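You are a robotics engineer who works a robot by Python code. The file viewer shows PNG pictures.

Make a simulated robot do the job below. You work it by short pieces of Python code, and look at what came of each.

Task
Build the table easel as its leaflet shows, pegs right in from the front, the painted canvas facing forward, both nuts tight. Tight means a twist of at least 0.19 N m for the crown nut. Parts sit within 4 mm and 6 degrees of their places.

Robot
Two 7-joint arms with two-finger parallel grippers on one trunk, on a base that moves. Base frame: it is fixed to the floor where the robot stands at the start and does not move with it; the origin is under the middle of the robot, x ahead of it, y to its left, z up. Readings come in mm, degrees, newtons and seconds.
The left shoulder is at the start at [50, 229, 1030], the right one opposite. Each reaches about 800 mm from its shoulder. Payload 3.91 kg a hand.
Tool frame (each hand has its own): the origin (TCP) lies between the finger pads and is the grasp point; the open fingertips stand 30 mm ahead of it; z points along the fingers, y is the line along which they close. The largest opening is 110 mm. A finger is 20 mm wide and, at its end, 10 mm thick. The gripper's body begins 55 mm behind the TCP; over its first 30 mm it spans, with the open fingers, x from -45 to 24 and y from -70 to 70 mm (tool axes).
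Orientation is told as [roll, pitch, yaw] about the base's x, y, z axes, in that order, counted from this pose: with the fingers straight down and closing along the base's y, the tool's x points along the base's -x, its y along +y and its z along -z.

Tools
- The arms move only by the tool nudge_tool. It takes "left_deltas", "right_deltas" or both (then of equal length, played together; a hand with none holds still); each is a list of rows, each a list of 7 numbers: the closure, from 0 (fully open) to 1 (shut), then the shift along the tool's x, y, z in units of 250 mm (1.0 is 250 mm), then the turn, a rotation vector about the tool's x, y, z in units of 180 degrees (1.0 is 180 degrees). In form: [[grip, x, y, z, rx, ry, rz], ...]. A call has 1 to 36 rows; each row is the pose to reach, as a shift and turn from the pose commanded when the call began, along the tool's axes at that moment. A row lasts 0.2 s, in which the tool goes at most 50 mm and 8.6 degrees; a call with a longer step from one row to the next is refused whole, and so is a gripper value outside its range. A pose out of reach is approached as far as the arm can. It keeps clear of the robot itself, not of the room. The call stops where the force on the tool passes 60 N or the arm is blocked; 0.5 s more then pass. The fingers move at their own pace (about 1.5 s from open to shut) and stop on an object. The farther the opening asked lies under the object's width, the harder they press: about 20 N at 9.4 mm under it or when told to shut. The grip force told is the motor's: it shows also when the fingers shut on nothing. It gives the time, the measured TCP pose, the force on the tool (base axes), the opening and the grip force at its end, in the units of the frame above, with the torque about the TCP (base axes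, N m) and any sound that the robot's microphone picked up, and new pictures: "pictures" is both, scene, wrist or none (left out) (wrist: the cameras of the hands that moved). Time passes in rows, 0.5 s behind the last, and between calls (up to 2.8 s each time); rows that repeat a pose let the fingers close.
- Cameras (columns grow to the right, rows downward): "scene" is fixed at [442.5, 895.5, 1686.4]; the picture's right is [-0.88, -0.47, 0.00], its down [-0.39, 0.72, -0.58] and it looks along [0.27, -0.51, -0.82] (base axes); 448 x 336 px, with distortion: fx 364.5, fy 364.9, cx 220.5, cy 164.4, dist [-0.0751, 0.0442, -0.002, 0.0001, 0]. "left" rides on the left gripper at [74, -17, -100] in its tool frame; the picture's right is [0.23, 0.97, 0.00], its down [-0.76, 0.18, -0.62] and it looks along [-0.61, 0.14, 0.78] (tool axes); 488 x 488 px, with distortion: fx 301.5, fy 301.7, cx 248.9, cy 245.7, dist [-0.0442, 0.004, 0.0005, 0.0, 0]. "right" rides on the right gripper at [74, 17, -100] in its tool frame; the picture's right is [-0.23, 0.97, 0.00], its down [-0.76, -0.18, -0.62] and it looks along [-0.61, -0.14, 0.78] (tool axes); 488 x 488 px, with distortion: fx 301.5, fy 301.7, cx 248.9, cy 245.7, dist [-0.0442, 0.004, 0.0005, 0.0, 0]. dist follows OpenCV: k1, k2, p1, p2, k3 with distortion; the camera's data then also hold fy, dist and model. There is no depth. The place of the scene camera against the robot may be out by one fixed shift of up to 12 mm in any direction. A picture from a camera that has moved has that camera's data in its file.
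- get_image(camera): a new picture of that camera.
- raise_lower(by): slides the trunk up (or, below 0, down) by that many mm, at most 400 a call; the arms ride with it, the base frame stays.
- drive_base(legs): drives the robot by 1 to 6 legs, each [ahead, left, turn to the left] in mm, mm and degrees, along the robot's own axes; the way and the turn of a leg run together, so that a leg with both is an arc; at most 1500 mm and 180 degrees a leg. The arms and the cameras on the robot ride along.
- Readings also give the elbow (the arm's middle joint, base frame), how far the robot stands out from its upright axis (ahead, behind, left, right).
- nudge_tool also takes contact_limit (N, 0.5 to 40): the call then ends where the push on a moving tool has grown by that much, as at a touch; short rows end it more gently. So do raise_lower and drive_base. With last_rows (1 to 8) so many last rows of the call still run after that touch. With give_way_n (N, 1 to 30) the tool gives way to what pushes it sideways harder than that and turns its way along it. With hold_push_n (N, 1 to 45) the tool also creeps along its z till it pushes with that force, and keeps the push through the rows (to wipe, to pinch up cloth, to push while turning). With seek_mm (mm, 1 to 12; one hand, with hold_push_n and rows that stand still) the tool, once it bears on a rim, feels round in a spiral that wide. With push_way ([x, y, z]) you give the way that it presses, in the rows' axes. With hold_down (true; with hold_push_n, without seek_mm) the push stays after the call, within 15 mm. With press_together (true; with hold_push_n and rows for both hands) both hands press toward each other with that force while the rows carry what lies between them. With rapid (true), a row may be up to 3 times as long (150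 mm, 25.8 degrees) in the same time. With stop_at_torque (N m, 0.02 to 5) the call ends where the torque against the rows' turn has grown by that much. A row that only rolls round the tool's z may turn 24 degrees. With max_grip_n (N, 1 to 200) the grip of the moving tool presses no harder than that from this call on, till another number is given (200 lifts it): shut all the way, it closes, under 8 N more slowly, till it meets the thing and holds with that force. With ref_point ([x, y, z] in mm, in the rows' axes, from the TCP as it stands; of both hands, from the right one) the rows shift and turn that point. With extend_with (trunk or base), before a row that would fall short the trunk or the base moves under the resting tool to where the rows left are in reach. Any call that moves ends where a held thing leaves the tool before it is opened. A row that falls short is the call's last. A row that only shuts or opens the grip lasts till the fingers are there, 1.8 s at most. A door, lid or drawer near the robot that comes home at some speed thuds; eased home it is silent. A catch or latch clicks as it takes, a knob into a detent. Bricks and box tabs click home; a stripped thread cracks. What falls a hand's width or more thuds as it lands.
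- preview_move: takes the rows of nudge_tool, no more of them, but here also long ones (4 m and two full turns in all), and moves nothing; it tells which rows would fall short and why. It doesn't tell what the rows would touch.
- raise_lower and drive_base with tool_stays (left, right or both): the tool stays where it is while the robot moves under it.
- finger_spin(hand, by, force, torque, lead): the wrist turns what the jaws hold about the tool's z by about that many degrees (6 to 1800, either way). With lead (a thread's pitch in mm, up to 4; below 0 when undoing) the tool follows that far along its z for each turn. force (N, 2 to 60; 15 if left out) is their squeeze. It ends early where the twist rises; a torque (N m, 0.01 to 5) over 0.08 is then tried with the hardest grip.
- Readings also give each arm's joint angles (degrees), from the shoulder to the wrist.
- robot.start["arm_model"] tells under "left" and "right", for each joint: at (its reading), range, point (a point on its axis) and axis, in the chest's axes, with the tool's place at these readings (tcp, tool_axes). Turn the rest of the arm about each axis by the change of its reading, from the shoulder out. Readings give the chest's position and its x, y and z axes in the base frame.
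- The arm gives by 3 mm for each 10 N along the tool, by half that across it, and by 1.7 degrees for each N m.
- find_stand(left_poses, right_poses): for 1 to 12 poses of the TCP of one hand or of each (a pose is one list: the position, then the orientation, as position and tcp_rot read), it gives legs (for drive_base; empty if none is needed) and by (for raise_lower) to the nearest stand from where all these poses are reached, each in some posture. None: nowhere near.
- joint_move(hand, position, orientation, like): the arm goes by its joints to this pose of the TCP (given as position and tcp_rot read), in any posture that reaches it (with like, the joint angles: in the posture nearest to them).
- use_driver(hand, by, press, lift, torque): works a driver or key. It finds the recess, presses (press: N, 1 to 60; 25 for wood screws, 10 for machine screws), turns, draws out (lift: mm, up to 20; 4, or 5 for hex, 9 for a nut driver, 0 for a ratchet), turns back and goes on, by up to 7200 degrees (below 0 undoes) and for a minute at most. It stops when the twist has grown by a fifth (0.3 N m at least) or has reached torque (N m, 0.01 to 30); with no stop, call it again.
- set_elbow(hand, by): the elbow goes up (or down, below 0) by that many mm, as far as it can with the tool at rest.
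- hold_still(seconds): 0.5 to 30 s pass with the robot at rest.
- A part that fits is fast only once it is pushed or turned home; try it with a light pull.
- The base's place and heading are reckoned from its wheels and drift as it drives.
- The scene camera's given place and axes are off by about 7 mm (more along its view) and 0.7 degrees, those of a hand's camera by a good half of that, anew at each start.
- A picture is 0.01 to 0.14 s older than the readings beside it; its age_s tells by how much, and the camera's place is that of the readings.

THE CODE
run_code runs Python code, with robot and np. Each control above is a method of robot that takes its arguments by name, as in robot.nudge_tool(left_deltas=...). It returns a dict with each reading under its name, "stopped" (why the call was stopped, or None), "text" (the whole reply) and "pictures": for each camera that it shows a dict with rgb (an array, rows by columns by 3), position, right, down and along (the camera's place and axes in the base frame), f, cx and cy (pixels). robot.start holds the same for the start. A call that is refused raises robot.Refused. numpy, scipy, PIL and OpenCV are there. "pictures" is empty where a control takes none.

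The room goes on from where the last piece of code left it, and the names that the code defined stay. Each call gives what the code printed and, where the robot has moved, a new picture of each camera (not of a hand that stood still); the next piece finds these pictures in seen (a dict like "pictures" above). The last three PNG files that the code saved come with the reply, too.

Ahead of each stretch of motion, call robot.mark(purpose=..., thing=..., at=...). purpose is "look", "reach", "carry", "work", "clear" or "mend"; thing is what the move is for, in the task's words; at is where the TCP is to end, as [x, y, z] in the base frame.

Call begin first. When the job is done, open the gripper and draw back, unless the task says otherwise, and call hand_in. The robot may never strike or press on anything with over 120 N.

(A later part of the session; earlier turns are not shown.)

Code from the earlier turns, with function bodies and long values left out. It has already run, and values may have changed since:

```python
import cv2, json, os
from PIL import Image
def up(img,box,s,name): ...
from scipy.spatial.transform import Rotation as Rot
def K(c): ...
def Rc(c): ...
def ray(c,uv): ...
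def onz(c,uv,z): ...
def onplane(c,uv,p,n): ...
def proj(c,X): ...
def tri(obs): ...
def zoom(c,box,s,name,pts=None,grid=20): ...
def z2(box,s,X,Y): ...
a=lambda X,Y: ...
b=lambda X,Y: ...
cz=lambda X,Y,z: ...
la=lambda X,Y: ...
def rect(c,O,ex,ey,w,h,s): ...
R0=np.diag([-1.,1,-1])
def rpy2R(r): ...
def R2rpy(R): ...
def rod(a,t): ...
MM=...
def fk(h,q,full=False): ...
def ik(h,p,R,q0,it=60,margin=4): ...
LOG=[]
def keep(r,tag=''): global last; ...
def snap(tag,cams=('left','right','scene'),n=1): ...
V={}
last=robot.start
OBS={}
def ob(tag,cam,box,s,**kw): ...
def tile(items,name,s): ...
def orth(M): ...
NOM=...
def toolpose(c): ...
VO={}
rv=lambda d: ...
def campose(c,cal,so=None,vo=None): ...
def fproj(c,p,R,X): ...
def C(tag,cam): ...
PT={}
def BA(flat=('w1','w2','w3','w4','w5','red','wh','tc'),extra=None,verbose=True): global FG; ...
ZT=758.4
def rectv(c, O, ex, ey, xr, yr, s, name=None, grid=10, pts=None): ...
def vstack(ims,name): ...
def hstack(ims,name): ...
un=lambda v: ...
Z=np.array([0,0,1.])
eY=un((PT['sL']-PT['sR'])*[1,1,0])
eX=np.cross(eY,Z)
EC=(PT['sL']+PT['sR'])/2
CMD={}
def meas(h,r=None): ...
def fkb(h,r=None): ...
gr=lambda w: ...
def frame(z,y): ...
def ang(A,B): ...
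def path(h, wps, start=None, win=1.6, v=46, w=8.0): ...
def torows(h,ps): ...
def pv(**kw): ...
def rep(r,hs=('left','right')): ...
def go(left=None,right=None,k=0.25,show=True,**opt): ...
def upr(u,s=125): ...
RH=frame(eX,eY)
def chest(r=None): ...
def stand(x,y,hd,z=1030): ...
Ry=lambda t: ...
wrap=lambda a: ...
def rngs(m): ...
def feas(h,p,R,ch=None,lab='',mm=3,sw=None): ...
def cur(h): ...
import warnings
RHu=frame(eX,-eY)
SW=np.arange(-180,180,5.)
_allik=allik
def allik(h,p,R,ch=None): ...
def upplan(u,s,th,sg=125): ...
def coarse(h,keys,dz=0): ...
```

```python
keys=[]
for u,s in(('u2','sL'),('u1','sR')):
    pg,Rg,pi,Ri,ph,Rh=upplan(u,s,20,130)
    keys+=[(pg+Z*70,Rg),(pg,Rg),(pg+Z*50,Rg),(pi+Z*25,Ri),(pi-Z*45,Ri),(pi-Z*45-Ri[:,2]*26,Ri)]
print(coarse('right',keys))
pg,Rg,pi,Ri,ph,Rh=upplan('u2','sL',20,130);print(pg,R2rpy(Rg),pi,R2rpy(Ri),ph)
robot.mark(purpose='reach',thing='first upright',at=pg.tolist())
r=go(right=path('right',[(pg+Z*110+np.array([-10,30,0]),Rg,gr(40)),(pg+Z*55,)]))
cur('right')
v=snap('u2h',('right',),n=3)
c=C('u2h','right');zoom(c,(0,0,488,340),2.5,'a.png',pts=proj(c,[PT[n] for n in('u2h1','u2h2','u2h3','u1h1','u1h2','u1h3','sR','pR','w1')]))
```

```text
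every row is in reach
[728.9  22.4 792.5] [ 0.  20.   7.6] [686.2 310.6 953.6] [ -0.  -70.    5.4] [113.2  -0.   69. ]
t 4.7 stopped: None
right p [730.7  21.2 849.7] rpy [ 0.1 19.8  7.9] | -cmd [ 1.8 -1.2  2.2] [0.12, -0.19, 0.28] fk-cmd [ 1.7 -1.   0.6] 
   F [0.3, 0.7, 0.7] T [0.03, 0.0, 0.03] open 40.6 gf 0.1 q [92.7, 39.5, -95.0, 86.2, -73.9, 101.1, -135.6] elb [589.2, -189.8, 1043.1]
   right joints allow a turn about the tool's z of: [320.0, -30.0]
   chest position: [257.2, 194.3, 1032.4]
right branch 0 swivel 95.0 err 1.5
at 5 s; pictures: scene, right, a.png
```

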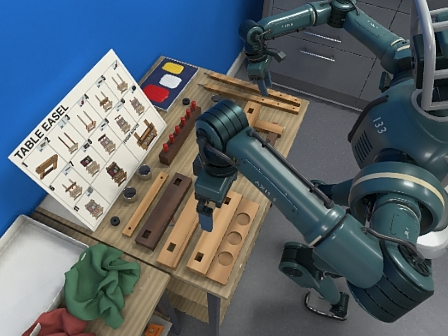

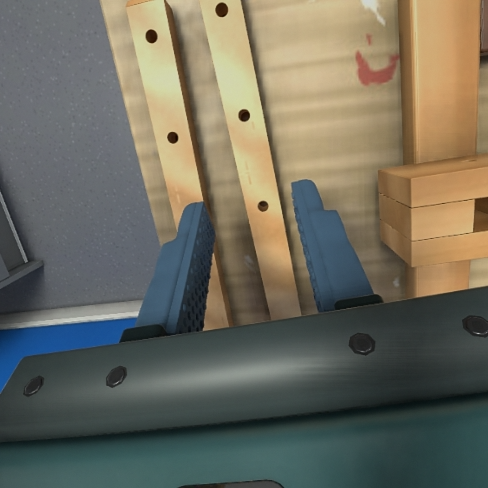

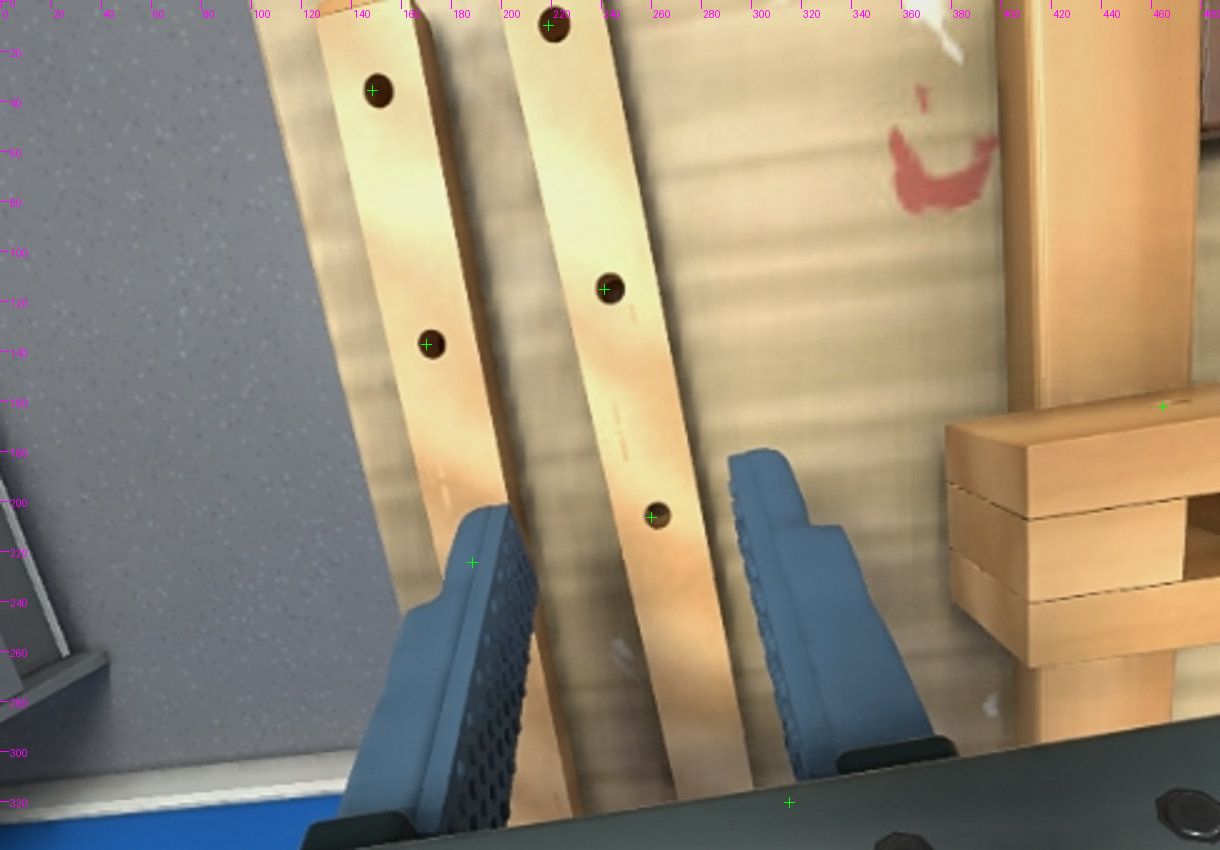

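```python
def blob(c,uv,rad=9,dark=True):
    g=c['rgb'].astype(float).mean(2);u,v=uv
    for it in range(3):
        x0,y0=max(int(round(u))-rad,0),max(int(round(v))-rad,0);p=g[y0:int(round(v))+rad+1,x0:int(round(u))+rad+1]
        yy,xx=np.mgrid[y0:y0+p.shape[0],x0:x0+p.shape[1]];rr=np.hypot(xx-u,yy-v);ring=(rr>rad-1.5)&(rr<=rad+.5)
        bg=np.median(p[ring]);d=(bg-p) if dark else (p-bg);top=np.percentile(d[rr<rad*.6],60)
        w=np.clip((d-0.15*top)/(0.6*top),0,1)*(rr<rad)
        u,v=(w*xx).sum()/w.sum(),(w*yy).sum()/w.sum()
    return (u,v)
def addob(tag,cam,names,rad=9,dark=True,guess=None):
    c=C(tag,cam)
    for n in names:
        p=proj(c,PT[n])[0];b=blob(c,p if guess is None else p+guess,rad,dark);OBS[n][(tag,cam)]=b;print(n,np.array(b)-p,end='; ')
    print()
def setT(tag):
    for h,c in V[tag].items():
        if h=='scene': continue
        c.pop('T',None);p,R=toolpose(c);p2,R2=fkb(h);pc,Rk=CMD[h]
        c['T']=((2*p+p2+pc)/4,orth(2*R+R2+Rk));c['cmd']=(pc.copy(),Rk.copy())
_snap=snap
def snap(tag,cams=('left','right','scene'),n=3):
    o=_snap(tag,cams,n);setT(tag);return o
setT('u2h')
addob('u2h','right',['u2h1','u2h2','u2h3','u1h1','u1h2'],rad=9,guess=np.array([2.3,0]))
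for t,cam,rad in(('s1','right',6),('start','right',5)):
    addob(t,cam,['u2h1','u2h2','u2h3','u1h1','u1h2','u1h3'],rad=rad)
BA();print(VO)
```

```text
u2h1 [ 3.  -1.2]; u2h2 [ 2.9 -1.1]; u2h3 [ 2.8 -1.4]; u1h1 [ 3.  -0.9]; u1h2 [ 2.9 -0.9]; 
u2h1 [0.1 0.3]; u2h2 [0.  0.1]; u2h3 [0.1 0.5]; u1h1 [0.2 0.3]; u1h2 [0.1 0.1]; u1h3 [ 0.2 -0.7]; 
u2h1 [0.2 0.4]; u2h2 [-0.5  1.5]; u2h3 [-1.   3.1]; u1h1 [0.2 0.2]; u1h2 [ 0.7 -0.1]; u1h3 [ 0.5 -3.4]; 
('s1', 'left') rms 0.08 []
('s1', 'right') rms 0.17 []
('start', 'left') rms 0.16 []
('start', 'right') rms 0.87 [('u1h3', [-0.4, 2.5]), ('u2h2', [0.6, -0.8]), ('u2h3', [1.2, -2.3])]
('start', 'scene') rms 0.20 [('tc', [0.1, -0.9])]
('u2h', 'right') rms 0.10 []
left fing [-0.2  0.1  0.  -0.4  0.1  0.3  0.   0.1]
right fing [ 0.2 -0.2  0.1  0.4 -0.4 -0.2  0.2  0. ]
left [-0.56, -2.61, -1.77, 0.1, 0.03, -0.12]
right [1.26, -1.47, 3.84, -0.51, 0.07, -0.04]
scene [2.98, 4.22, -8.09, 0.06, 0.9, -0.56]
fg [-0.3  0.5 -0.2] so {0: array([-0.1, -2.8, -0.2])}
u1h1 [627.8 -31.  775.5]; u1h2 [682.4 -27.2 775.4]; u1h3 [736.4 -23.3 773.5]; u2h1 [619.6   9.7 775.3]; u2h2 [674.1  17.1 776.4]; u2h3 [728.1  24.4 777.6]; sR [727.9 135.2 824.8]; pR [706.7 132.7 799.7]; w1 [823.8  60.4 759.8]; tc [585.4 -64.8 759.6]; tray1 [653.9 443.2 787.5]; tray2 [641.2 622.2 788.1]; led1 [735.8 452.1 780. ]; led2 [719.2 631.2 779.7]; rec1 [591.2 466.8 773.1]; rec2 [586.4 528.4 773.9]; red [559.7 348.7 759.8]; wh [540.5 584.1 759.8]; pL [690.  311.4 800.5]; w2 [644.  356.3 759.7]; w3 [672.1 402.6 759.8]; blue [608.6 327.7 761.1]; sL [711.4 313.7 824.8]; dk1 [807.9 454.  784.6]; dk2 [794.1 632.7 785.5]; cr2 [851.  636.5 770.1]; w4 [810.2 358.3 759.7]; w5 [859.2 225.1 759.7]; nut1 [961.3 153.2 772.3]; nut2 [899.8 637.2 770.8]; {('s1', 'left'): array([ 0. ,  0.1,  0. ,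  0. , -0. ,  0. ]), ('s1', 'right'): array([-0.2,  0. , -0. ,  0. ,  0. ,  0. ]), ('start', 'left'): array([ 0.1, -0.1, -0.2, -0. ,  0. ,  0. ]), ('start', 'right'): array([-0.1,  0.1,  0. ,  0. ,  0. , -0. ]), ('u2h', 'right'): array([ 0.1, -0.1,  0.2, -0. , -0. , -0. ])}
at 5 s; pictures: none, as the robot has not moved
```

```python
ob('start','right',(220,140),4,u1h1=(170,399),u1h2=(205,497),u1h3=(235,584),u2h1=(268,363),u2h2=(306,464),u2h3=(339,552))
ob('s1','right',(0,30),4,u1h1=(106,251),u1h2=(213,431),u1h3=(307,586),u2h1=(218,193),u2h2=(329,380),u2h3=(425,541))
def ex(X):
    r=[(np.linalg.norm(X[u+'h1']-X[u+'h3'])-110)/.3 for u in('u1','u2')]
    r+=[(np.linalg.norm(X[a]-X[b])-180)/.3 for a,b in(('sL','sR'),('tray1','tray2'),('led1','led2'),('dk1','dk2'))]
    zt=np.mean([X[n][2] for n in('w1','w2','w3','w4','w5')])
    r+=[(X[u+k][2]-zt-16)/.4 for u in('u1','u2') for k in('h1','h2','h3')]
    return r
BA(extra=ex)
ZT=np.mean([PT[n][2] for n in('w1','w2','w3','w4','w5')]);print('\nZT',ZT)
```

```text
('s1', 'left') rms 0.09 []
('s1', 'right') rms 0.09 []
('start', 'left') rms 0.16 []
('start', 'right') rms 0.09 []
('start', 'scene') rms 0.19 [('tc', [-0.0, -1.0])]
('u2h', 'right') rms 0.04 []
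left fing [-0.1  0.1  0.  -0.4  0.   0.3 -0.   0.1]
right fing [ 0.2 -0.2  0.1  0.4 -0.4 -0.2  0.2  0. ]
left [-0.8, -2.72, -1.49, 0.05, 0.06, -0.14]
right [1.03, -1.4, 4.16, -0.47, 0.09, -0.02]
scene [3.01, 5.68, -7.89, 0.04, 0.9, -0.57]
fg [-0.4  0.4 -0.2] so {0: array([-0.1, -3. , -0.1])}
u1h1 [627.7 -31.5 774.7]; u1h2 [682.5 -27.7 774.7]; u1h3 [737.4 -24.  774.7]; u2h1 [619.5   9.3 774.6]; u2h2 [674.   16.6 774.7]; u2h3 [728.5  23.9 774.8]; sR [728.4 134.8 823.8]; pR [707.1 132.4 798.8]; w1 [824.4  59.9 758.8]; tc [586.  -65.4 758.6]; tray1 [654.2 443.5 786.5]; tray2 [641.5 622.9 786.9]; led1 [736.3 452.5 778.9]; led2 [719.6 631.7 778.8]; rec1 [591.4 467.1 772.1]; rec2 [586.6 528.8 772.9]; red [559.9 348.8 758.8]; wh [540.6 584.5 758.8]; pL [690.4 311.5 799.5]; w2 [644.3 356.5 758.7]; w3 [672.4 402.8 758.7]; blue [608.8 327.8 760.1]; sL [711.9 314.  823.7]; dk1 [808.3 454.  783.8]; dk2 [794.6 633.5 784.6]; cr2 [851.5 637.2 769.2]; w4 [810.7 358.5 758.7]; w5 [859.8 225.  758.7]; nut1 [962.1 153.  771.4]; nut2 [900.4 637.8 769.9]; 
ZT 758.7005913506312
at 5 s; pictures: none, as the robot has not moved
```

```python
def upd_frame():
    global eX,eY,EC
    eY=un((PT['sL']-PT['sR'])*[1,1,0]);eX=np.cross(eY,Z);EC=(PT['sL']+PT['sR'])/2
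upd_frame()
def TT(tag,h):
    p,R=toolpose(V[tag][h]);vo=VO.get((tag,h),np.zeros(6));return p+vo[:3],rv(vo[3:])@R
print(CMD['right'][0],TT('u2h','right')[0],R2rpy(CMD['right'][1]).round(2).tolist(),R2rpy(TT('u2h','right')[1]).round(2).tolist())
CMD['right']=TT('u2h','right')
pg,Rg,pi,Ri,ph,Rh=upplan('u2','sL',20,130)
r=go(right=path('right',[(pg+Z*25,Rg,gr(36),.6),(pg,Rg,gr(36),.35)])+[(pg,Rg,1.0)])
v=snap('u2g',('right',))
```

```text
[729.3  22.2 847.9] [730.4  21.1 848.5] [0.03, 19.95, 7.65] [0.07, 19.82, 7.74]
t 6.7 stopped: None
right p [727.9  24.4 791.8] rpy [-0.3 20.3  7.5] | -cmd [-0.6  0.5 -1. ] [-0.32, 0.26, -0.06] fk-cmd [-0.6  2.1 -0.9] 
   F [-0.2, -0.2, -0.8] T [0.0, 0.01, -0.03] open 21.7 gf 20.2 q [87.0, 38.2, -96.8, 85.1, -77.7, 96.0, -136.3] elb [594.7, -187.3, 1015.3]
   right joints allow a turn about the tool's z of: [320.0, -30.0]
   chest position: [257.2, 194.3, 1032.4]
at 7 s; pictures: scene, right
```

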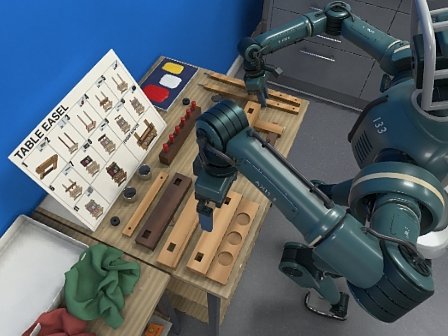

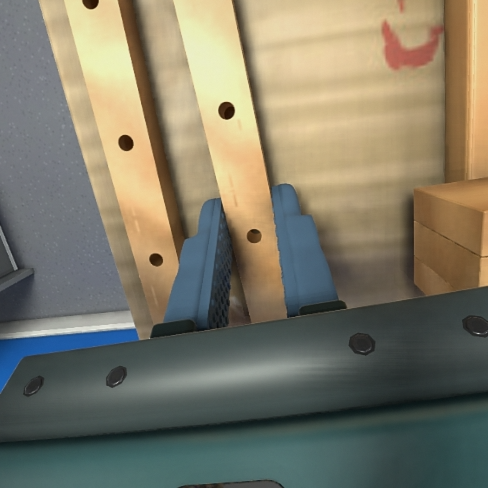

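```python
c=C('u2g','right');b2=blob(c,(226,110),12);b3=blob(c,(254,236),10);print(b2,b3)
pT,RT=TT('u2g','right')
H2=onz(c,b2,ZT+16);H3=onz(c,b3,ZT+16);print(H2,H3,PT['u2h2'],PT['u2h3'],np.linalg.norm(H2-H3))
for n,g in(('u1h2',(125.5,143)),('u1h3',(156,260))): print(n,onz(c,blob(c,g,10),ZT+16),PT[n])
print('in tool',RT.T@(H2-pT),RT.T@(H3-pT),'plan',ph+Rh@[-8,0,75],ph+Rh@[-8,0,130])
ps=path('right',[(pg+Z*45,Rg,1,.7),(pg+Z*150+np.array([-15,60,0]),orth(Rg+Ri)),(pi+Z*35-eY*70,Ri),(pi+Z*30,Ri),(pi+Z*12,Ri,1,.4)])
for p,R,g in ps: print(p+R@ph,end=' ')
pv(right=ps)
robot.mark(purpose='carry',thing='first upright',at=(pi-Z*45).tolist())
r=go(right=ps)
v=snap('u2o')
c=v['right'];print(blob(c,(226,110),12),blob(c,(254,236),10))
```

```text
(np.float64(226.08592108724568), np.float64(110.20030067471183)) (np.float64(253.27339805360728), np.float64(235.86592347497933))
[673.9  17.7 774.7] [728.3  24.7 774.7] [674.   16.6 774.7] [728.5  23.9 774.8] 54.87565503752191
u1h2 [682.5 -27.7 774.7] [682.5 -27.7 774.7]
u1h3 [737.3 -23.9 774.7] [737.4 -24.  774.7]
in tool [45.3  0.1 35. ] [-6.2 -0.3 16. ] plan [45.5 -0.  35.8] [-6.2 -0.  17. ]
[599.5   6.8 776.7] [599.7   7.9 800.7] [601.1  15.3 812.2] [605.   26.9 813.7] [611.1  38.7 816.2] [619.4  50.8 820. ] [629.5  63.  825.5] [641.1  79.6 830.4] [653.3 106.  831.4] [666.5 135.8 832.8] [680.4 165.5 836.6] [694.7 195.3 842.8] [708.9 225.2 851.4] [715.5 261.2 856.3] [713.2 299.3 852.3] [711.9 313.9 841.4] [711.9 314.  835.6] 17 rows: every row is in reach
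t 10.4 stopped: None
right p [686.6 314.8 965.1] rpy [  0.6 -69.7   4.8] | -cmd [ 0.7  3.2 -0.5] [0.18, 0.32, 0.08] fk-cmd [-0.3  2.9 -0.7] 
   F [0.1, 0.2, -1.2] T [-0.04, 0.01, 0.02] open 21.8 gf 20.3 q [113.1, -4.9, -105.3, 111.4, -136.9, 98.2, -60.9] elb [603.4, 39.2, 1146.5]
   right joints allow a turn about the tool's z of: [260.0, -130.0]
   chest position: [256.3, 193.4, 1029.5]
(np.float64(223.41238341027542), np.float64(108.55718998242261)) (np.float64(253.21137580707722), np.float64(237.4172449023202))
at 10 s; pictures: scene, right
```

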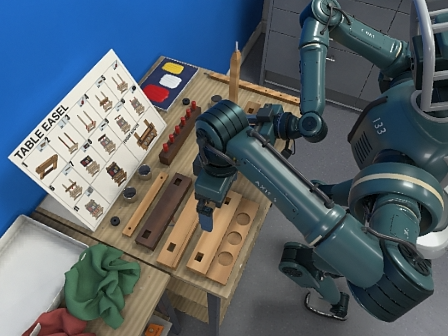

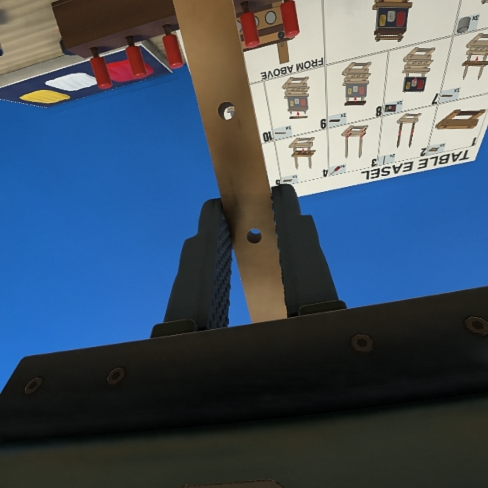

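```python
c=V['u2o']['right'];p0,Rm=NOM['right'];print('cam-based',c['position']-rpy2R(c['rot'])@p0,'T',c['T'][0],'cmd',CMD['right'][0],'aim',pi+Z*12)
tile([(V['u2g']['right'],(190,80,300,270)),(V['u2o']['right'],(190,80,300,270))],'a.png',5)
cl=C('u2o','left')
pT,RT=TT('u2o','right')
cor=[pT+RT@(ph+Rh@[a,b,z]) for a in(-8,8) for b in(-11,11) for z in(3,30)]
print(proj(cl,cor))
zoom(cl,(0,60,120,200),7,'b.png',pts=proj(cl,cor))
cr=C('u2o','right')
Image.fromarray(np.rot90(cr['rgb'][0:220,240:488],2)).resize((248*5,220*5),Image.LANCZOS).save('c.png')
```

```text
cam-based [686.9 315.4 966. ] T [686.3 314.2 965.4] cmd [685.9 312.3 965.5] aim [685.9 311.6 965.6]
[[-14.7 111. ]
 [-31.6 118. ]
 [  4.6 114.8]
 [-11.  121.9]
 [-10.9 124.7]
 [-27.  132.3]
 [  8.  128.4]
 [ -7.  136.1]]
at 10 s; pictures: a.png, b.png, c.png
```

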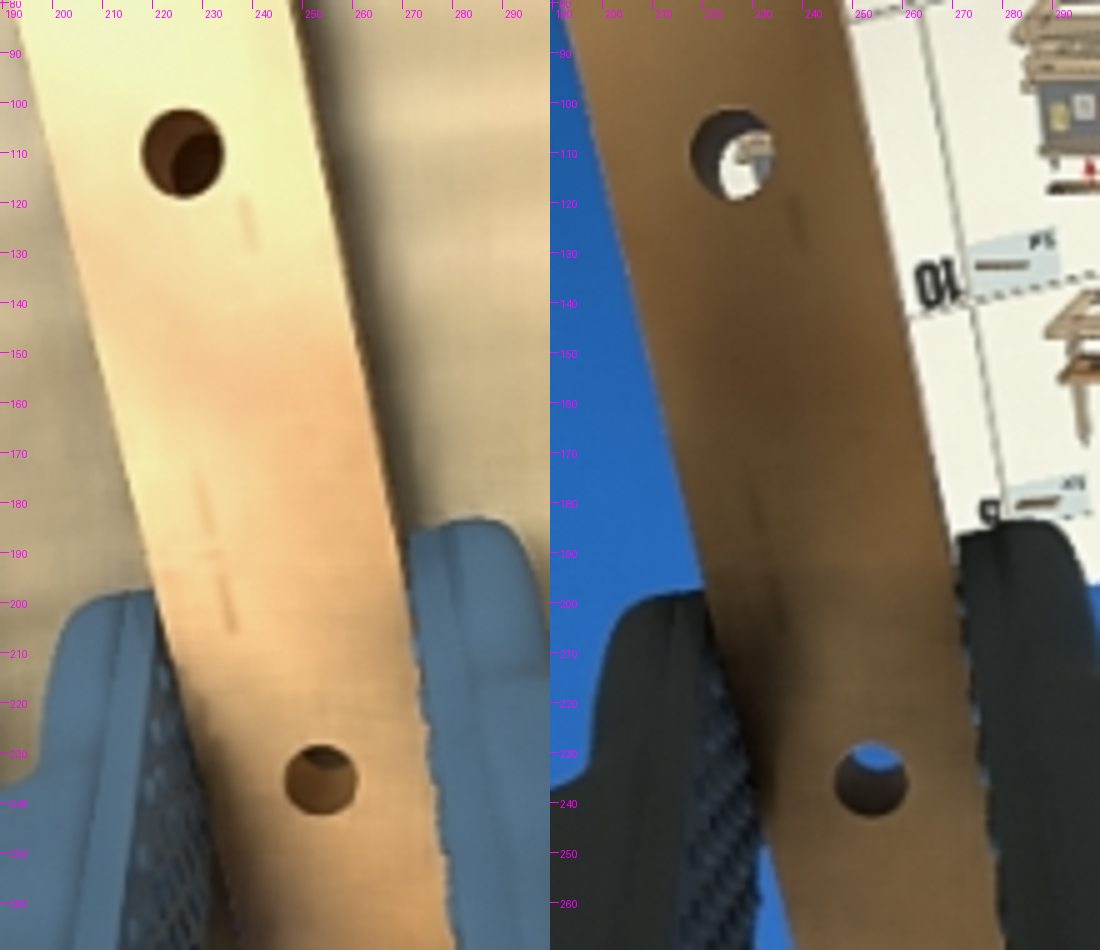

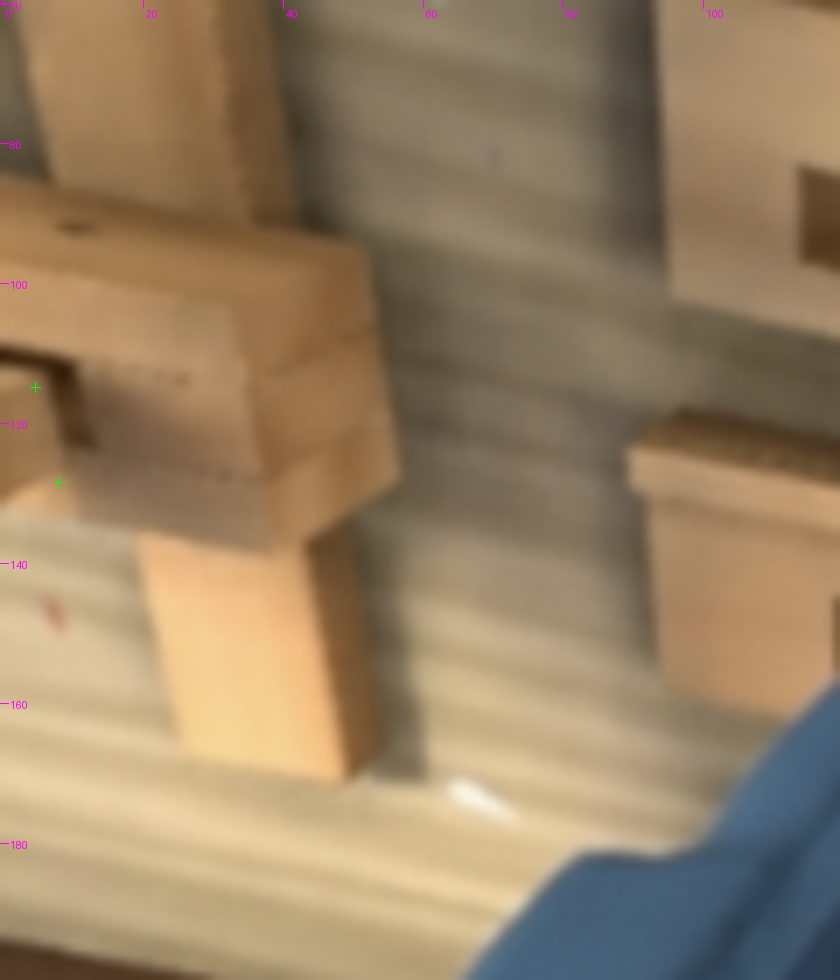

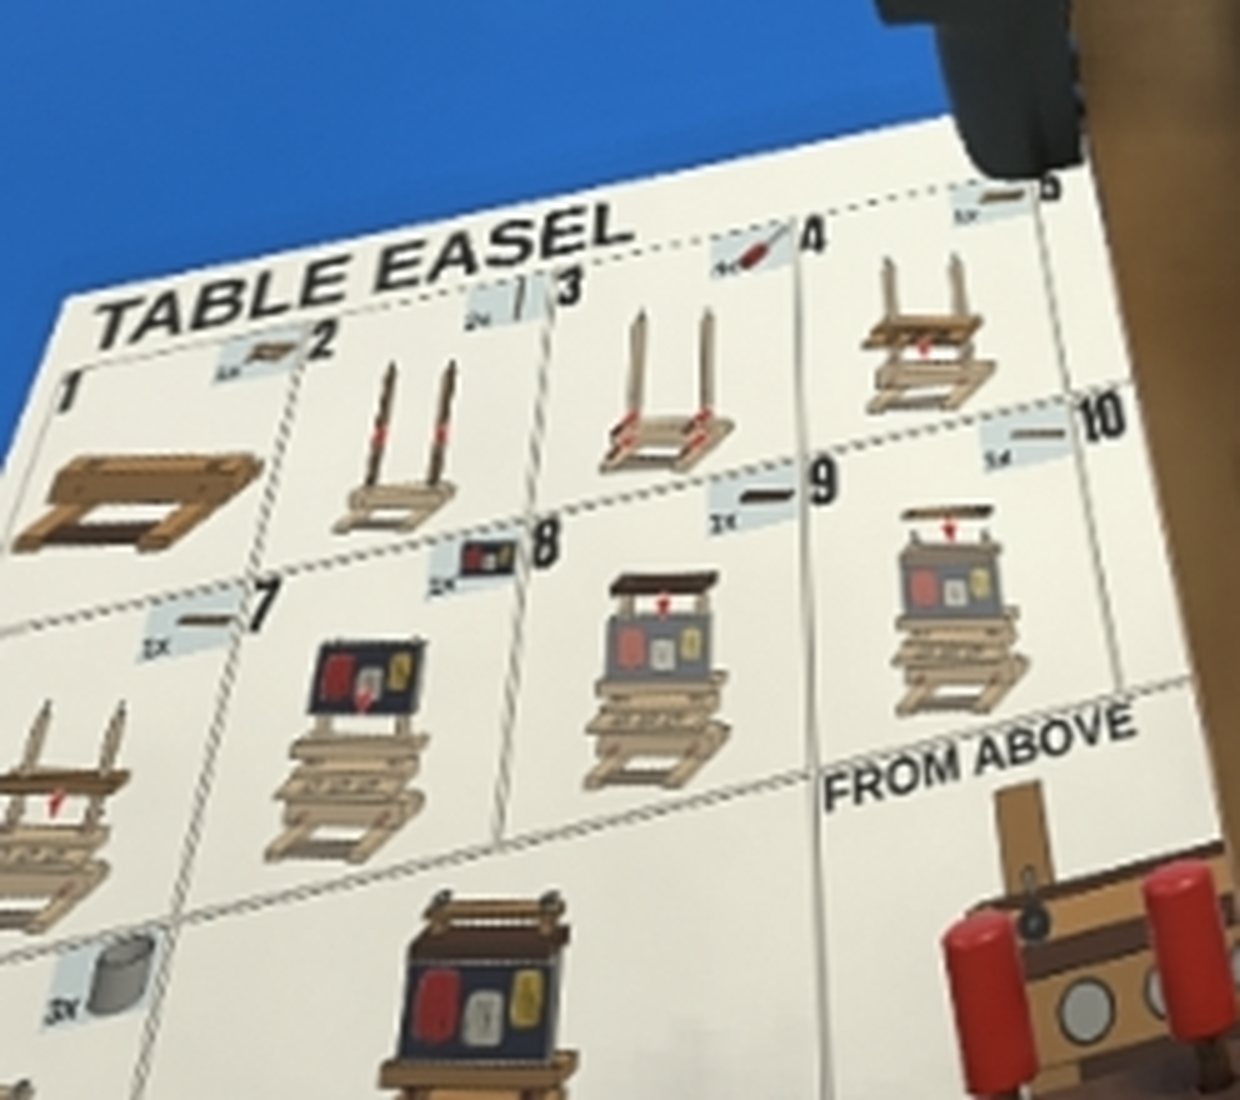

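```python
CMD['right']=(TT('u2o','right')[0]+np.array([0,.4,0]),TT('u2o','right')[1])
ph=ph+np.array([0,-.1,-.9])
pi=np.r_[PT['sL'][:2],823.7]-Ri@ph
ps=[(pi+Z*z,Ri,1) for z in(9,6,3,0,-4,-9,-14,-19,-24,-29,-34,-39,-43,-46,-48)]
r=go(right=ps,contact_limit=7)
print('foot',meas('right')[0]+meas('right')[1]@ph)
v=snap('u2i')
```

```text
t 13.3 stopped: stopped in row 12 (right hand): the force on the tool changed by as much as was asked; the commanded pose now lies on the row's line, as far along as the tool got
right p [684.8 309.4 926.9] rpy [  0.2 -70.3   5. ] | -cmd [-1.9 -2.3 21.5] [0.09, -0.29, -0.09] fk-cmd [-1.3 -2.3 20.5] 
   F [1.4, 0.3, -0.8] T [0.11, -0.03, 0.04] open 21.8 gf 20.2 q [112.7, -7.5, -112.4, 112.1, -138.7, 96.4, -53.9] elb [604.0, 49.1, 1141.3]
   right joints allow a turn about the tool's z of: [250.0, -100.0]
   chest position: [256.3, 193.5, 1029.1]
   stopped in row 12 (right hand): the force on the tool changed by as much as was asked; the commanded pose now lies on the row's line, as far along as the tool got
foot [710.6 311.8 797.3]
at 13 s; pictures: scene, right
```

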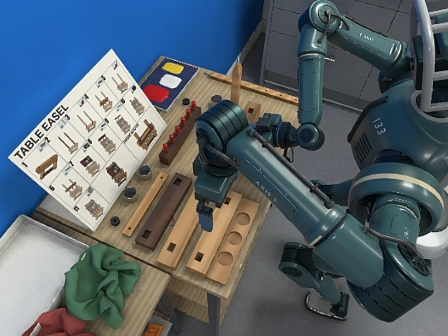

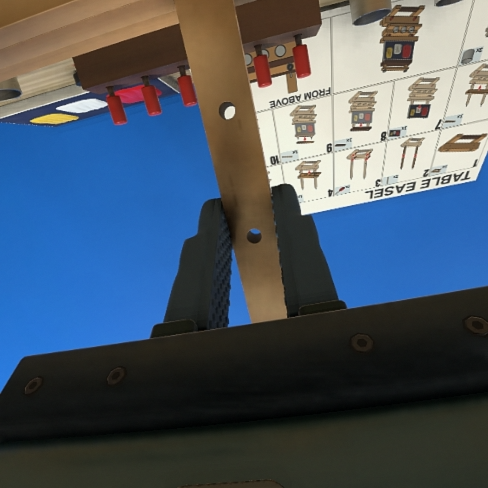

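```python
tile([(V['s1']['left'],(0,70,70,180)),(V['u2o']['left'],(0,70,70,180)),(V['u2i']['left'],(0,70,70,180))],'a.png',7)
def shift(a,b,box):
    A=cv2.cvtColor(a['rgb'],cv2.COLOR_RGB2GRAY).astype(np.float32)[box[1]:box[3],box[0]:box[2]];B=cv2.cvtColor(b['rgb'],cv2.COLOR_RGB2GRAY).astype(np.float32)[box[1]:box[3],box[0]:box[2]]
    M=np.eye(2,3,dtype=np.float32)
    try: cc,M=cv2.findTransformECC(A,B,M,cv2.MOTION_TRANSLATION,(3,100,1e-6),None,1)
    except Exception as e: return None
    return M[:,2].round(2).tolist(),round(cc,3)
for box in[(15,140,65,185),(0,0,45,60),(100,75,150,110),(240,110,290,150),(50,45,80,75)]:
    print(box,shift(V['s1']['left'],V['u2o']['left'],box),shift(V['u2o']['left'],V['u2i']['left'],box))
c=V['u2i']['right'];print('cam-based',c['position']-rpy2R(c['rot'])@p0,'T',c['T'][0],'aim',pi)
print(LOG[-1]['text'])
```

```text
(15, 140, 65, 185) ([-0.6100000143051147, -0.5199999809265137], 0.965) ([-0.1599999964237213, -0.3499999940395355], 0.973)
(0, 0, 45, 60) ([0.15000000596046448, -0.12999999523162842], 0.944) ([-0.3100000023841858, -0.7300000190734863], 0.952)
(100, 75, 150, 110) ([-0.3700000047683716, -0.5299999713897705], 0.855) ([0.03999999910593033, 0.03999999910593033], 0.99)
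(240, 110, 290, 150) ([-0.25, -0.3700000047683716], 0.957) ([0.12999999523162842, 0.12999999523162842], 0.996)
(50, 45, 80, 75) ([-0.7300000190734863, -0.6000000238418579], 0.964) ([1.590000033378601, 0.5899999737739563], 0.891)
cam-based [686.4 310.3 926.6] T [685.4 309.7 926.5] aim [686.7 311.7 953.4]
t: 13.3
left_position: [600.5, 596.6, 1096.9]
left_tcp_rot: [-0.1, 0.0, 4.7]
left_ft_force: [0.8, 0.1, 0.0]
left_wrist_torque: [0.01, 0.01, -0.02]
left_opening: 110.0
left_gripper_force: 0.0
left_joint angles: [-9.1, 127.2, 29.0, 95.8, 129.0, -100.5, 22.4]
left_elbow: [315.5, 670.7, 1219.9]
right_position: [684.8, 309.4, 926.9]
right_tcp_rot: [0.2, -70.3, 5.0]
right_ft_force: [1.4, 0.3, -0.8]
right_wrist_torque: [0.11, -0.03, 0.04]
right_opening: 21.8
right_gripper_force: 20.2
right_joint angles: [112.7, -7.5, -112.4, 112.1, -138.7, 96.4, -53.9]
right_elbow: [604.0, 49.1, 1141.3]
right joints allow a turn about the tool's z of: [250.0, -100.0]
trunk travel left (down, up): [-250.0, 253.0]
robot x, y, heading: [251.5, 189.5, 4.5]
stands out: [469.0, 295.0, 542.0, 295.0]
chest position: [256.3, 193.5, 1029.1]
chest axes: [[0.9968, 0.0801, -0.0001], [-0.0801, 0.9968, -0.0001], [0.0001, 0.0001, 1.0]]
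stopped in row 12 (right hand): the force on the tool changed by as much as was asked; the commanded pose now lies on the row's line, as far along as the tool got
at 13 s; pictures: a.png
```

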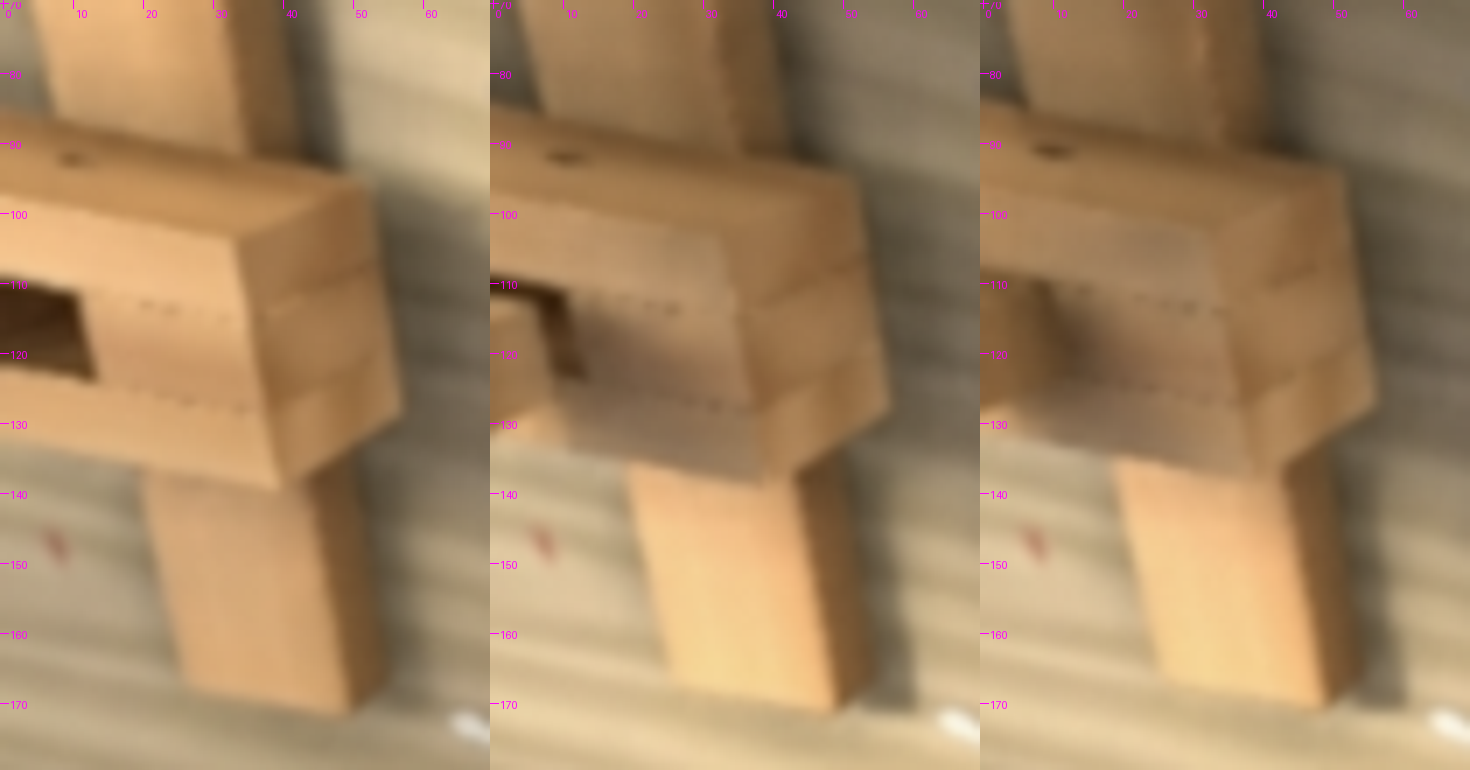

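```python
CMD['right']=TT('u2i','right')
pi2=pi+np.array([-.6,-.5,0])
ps=[(pi2+Z*z,Ri,1) for z in(-27,-30,-34,-38,-41,-44,-46,-48,-49)]
r=go(right=ps,contact_limit=10)
print('foot',meas('right')[0]+meas('right')[1]@ph)
v=snap('u2j');print(TT('u2j','right')[0],pi2)
tile([(V['u2g']['right'],(190,80,300,270)),(V['u2j']['right'],(190,80,300,270))],'a.png',4)
```

```text
t 15.7 stopped: stopped in row 9 (right hand): the force on the tool changed by as much as was asked; the commanded pose now lies on the row's line, as far along as the tool got
right p [685.7 311.5 909.9] rpy [ -0.3 -70.    5.6] | -cmd [-0.4  0.3  5.5] [-0.1, -0.01, 0.04] fk-cmd [ 0.2 -0.4  5.2] 
   F [1.4, 0.4, 0.0] T [0.01, -0.09, 0.0] open 21.8 gf 19.8 q [111.1, -8.6, -114.3, 111.2, -139.9, 96.0, -52.7] elb [604.7, 54.6, 1129.9]
   right joints allow a turn about the tool's z of: [250.0, -90.0]
   chest position: [256.2, 193.4, 1029.0]
   stopped in row 9 (right hand): the force on the tool changed by as much as was asked; the commanded pose now lies on the row's line, as far along as the tool got
foot [710.9 313.5 780.2]
[685.9 311.  909.9] [686.1 311.2 953.4]
at 16 s; pictures: scene, right, a.png
```

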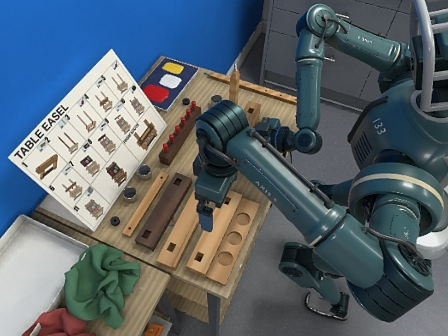

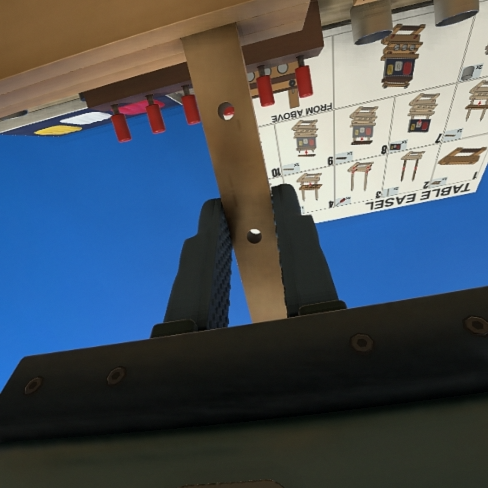

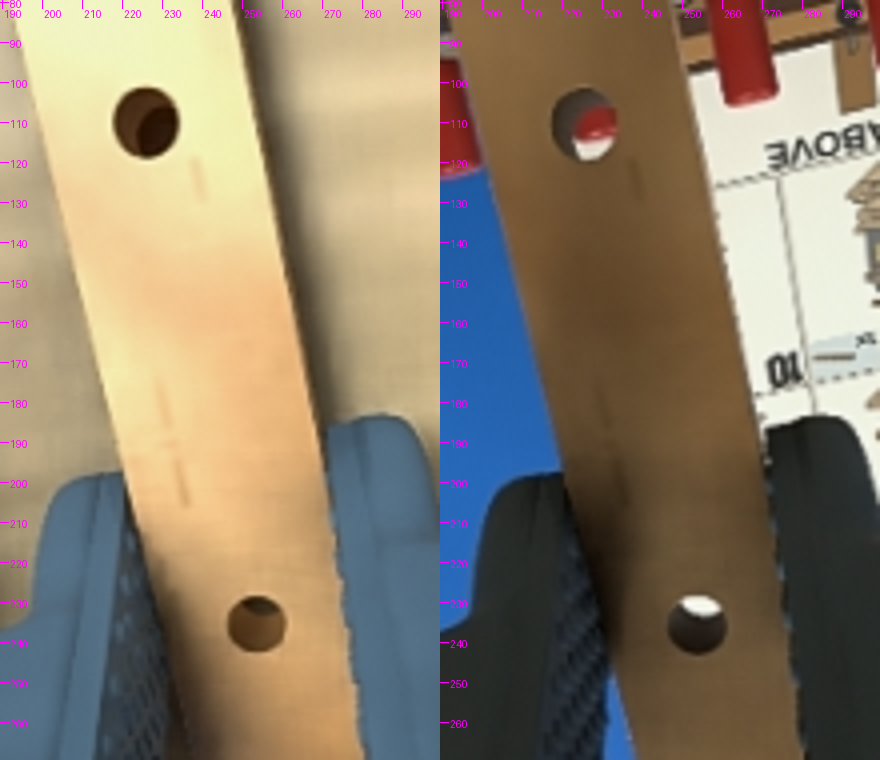

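```python
c=C('u2j','right')
rectv(c,np.r_[PT['sL'][:2],823.7]-eX*8-eX*.6,-eY,Z,(-40,40),(-25,100),7,'a.png',grid=5)
```

```text
at 16 s; pictures: a.png
```

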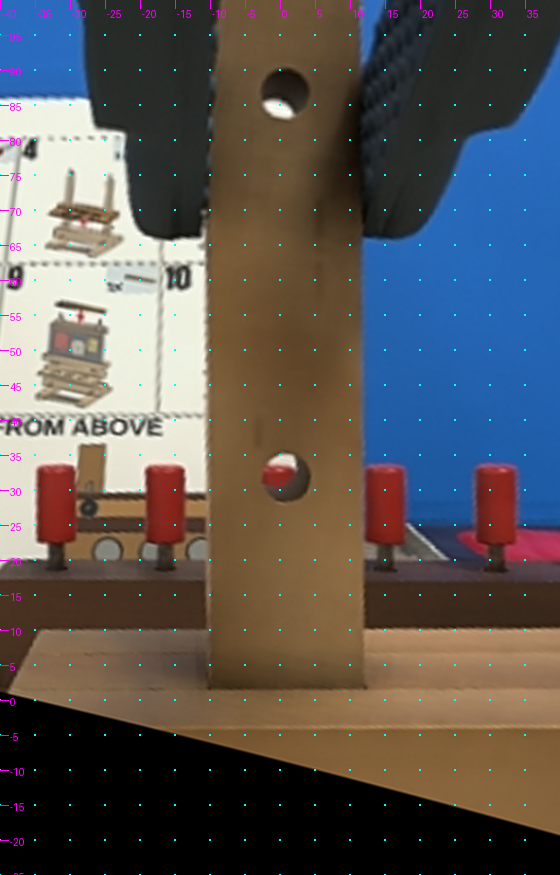

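```python
CMD['right']=TT('u2j','right')
p,R=CMD['right']
robot.mark(purpose='clear',thing='first upright',at=(p-R[:,2]*30).tolist())
r=go(right=[(p,R,gr(38))],show=False)
pg,Rg,pi,Ri,ph,Rh=upplan('u1','sR',20,130);pg=pg+Z*1.0
ps=path('right',[(p-R[:,2]*30,R,None,.6),(p-R[:,2]*30-eY*70+Z*5,R),(pg+Z*125+np.array([-15,50,0]),Rg,gr(36)),(pg+Z*85,),(pg+Z*45,None,None,.6)])
pv(right=ps)
robot.mark(purpose='reach',thing='second upright',at=pg.tolist())
r=go(right=ps)
v=snap('u1h')
c=C('u1h','right');zoom(c,(0,0,488,340),2.5,'a.png',pts=proj(c,[PT[n] for n in('u1h1','u1h2','u1h3','sR','pR','w1')]))
```

```text
19 rows: every row is in reach
t 20.5 stopped: None
right p [737.  -24.9 839.1] rpy [-0.1 20.4  3.8] | -cmd [-0.4 -0.9  0.3] [-0.12, 0.39, -0.1] fk-cmd [-0.9 -1.8 -0.6] 
   F [0.0, 0.6, 0.3] T [0.03, 0.0, 0.0] open 36.8 gf 0.1 q [104.1, 42.4, -113.6, 84.4, -65.3, 93.4, -141.8] elb [576.7, -207.6, 1075.4]
   right joints allow a turn about the tool's z of: [320.0, -30.0]
   chest position: [255.9, 192.7, 1026.9]
at 20 s; pictures: scene, right, a.png
```

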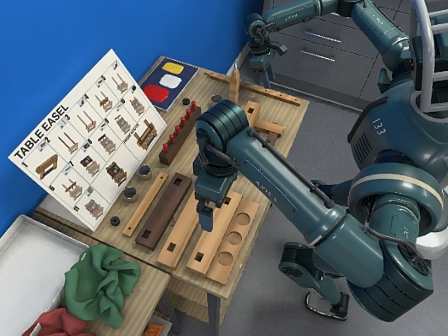

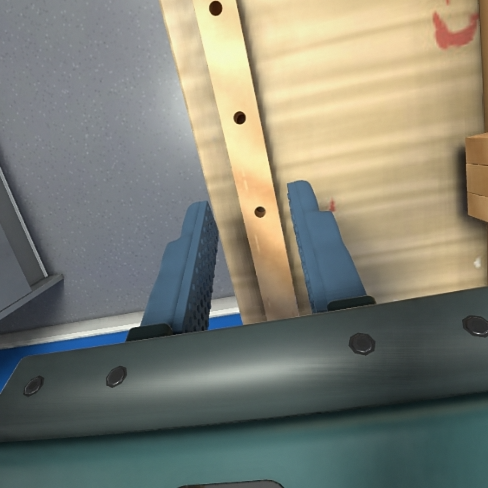

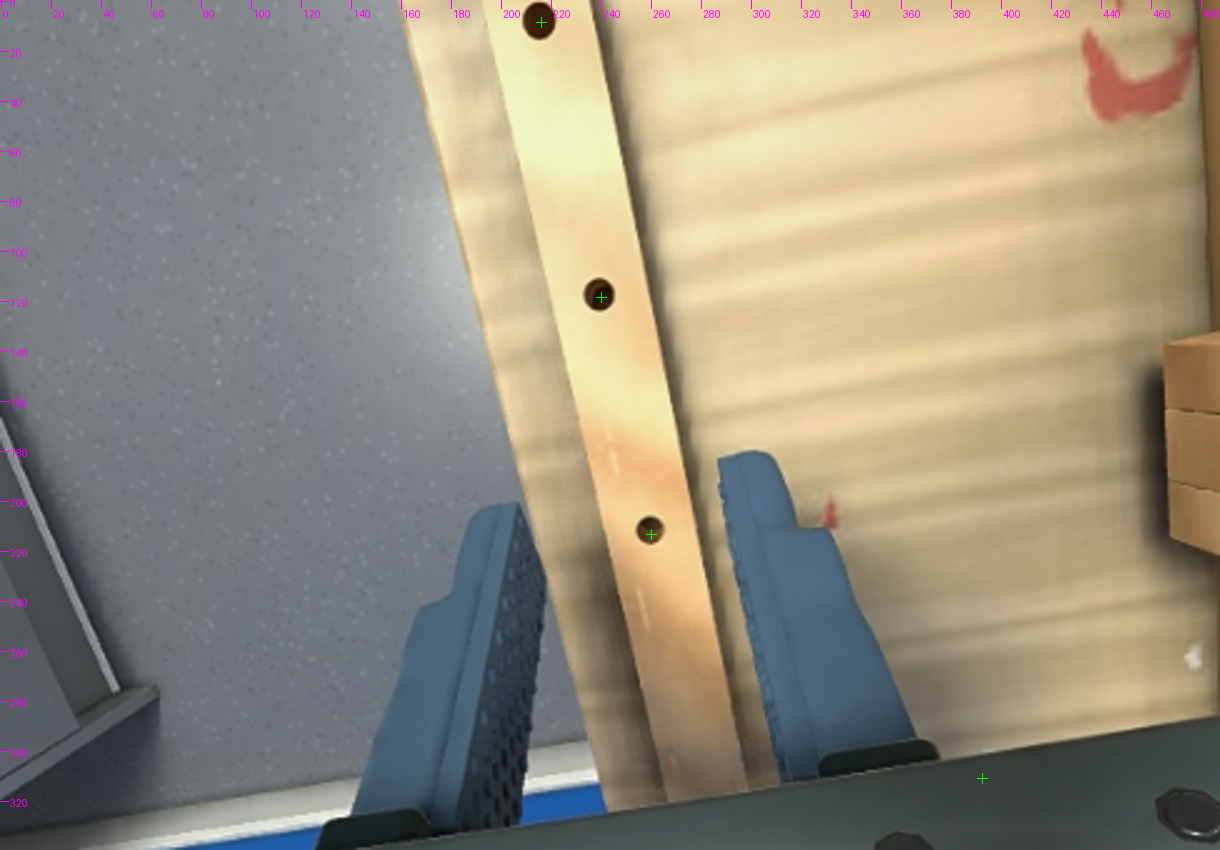

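```python
addob('u1h','right',['u1h1','u1h2','u1h3'],rad=9)
addob('u2g','right',['u1h2','u1h3'],rad=10)
ims=[]
for t,box in(('u2o',(80,0,320,100)),('u2i',(90,40,330,140)),('u2j',(90,50,330,150))):
    zoom(V[t]['right'],box,5,'_t.png',grid=10);ims.append(Image.open('_t.png').copy())
vstack(ims[:2],'a.png');ims[2].save('b.png')
zoom(V['s1']['right'],(235,225,400,285),8,'c.png',grid=10)
```

```text
u1h1 [-1.  -0.9]; u1h2 [-0.8 -1.3]; u1h3 [-0.7 -1.7]; 
u1h2 [0.1 0.2]; u1h3 [ 0.1 -0.1];
at 20 s; pictures: a.png, b.png, c.png
```

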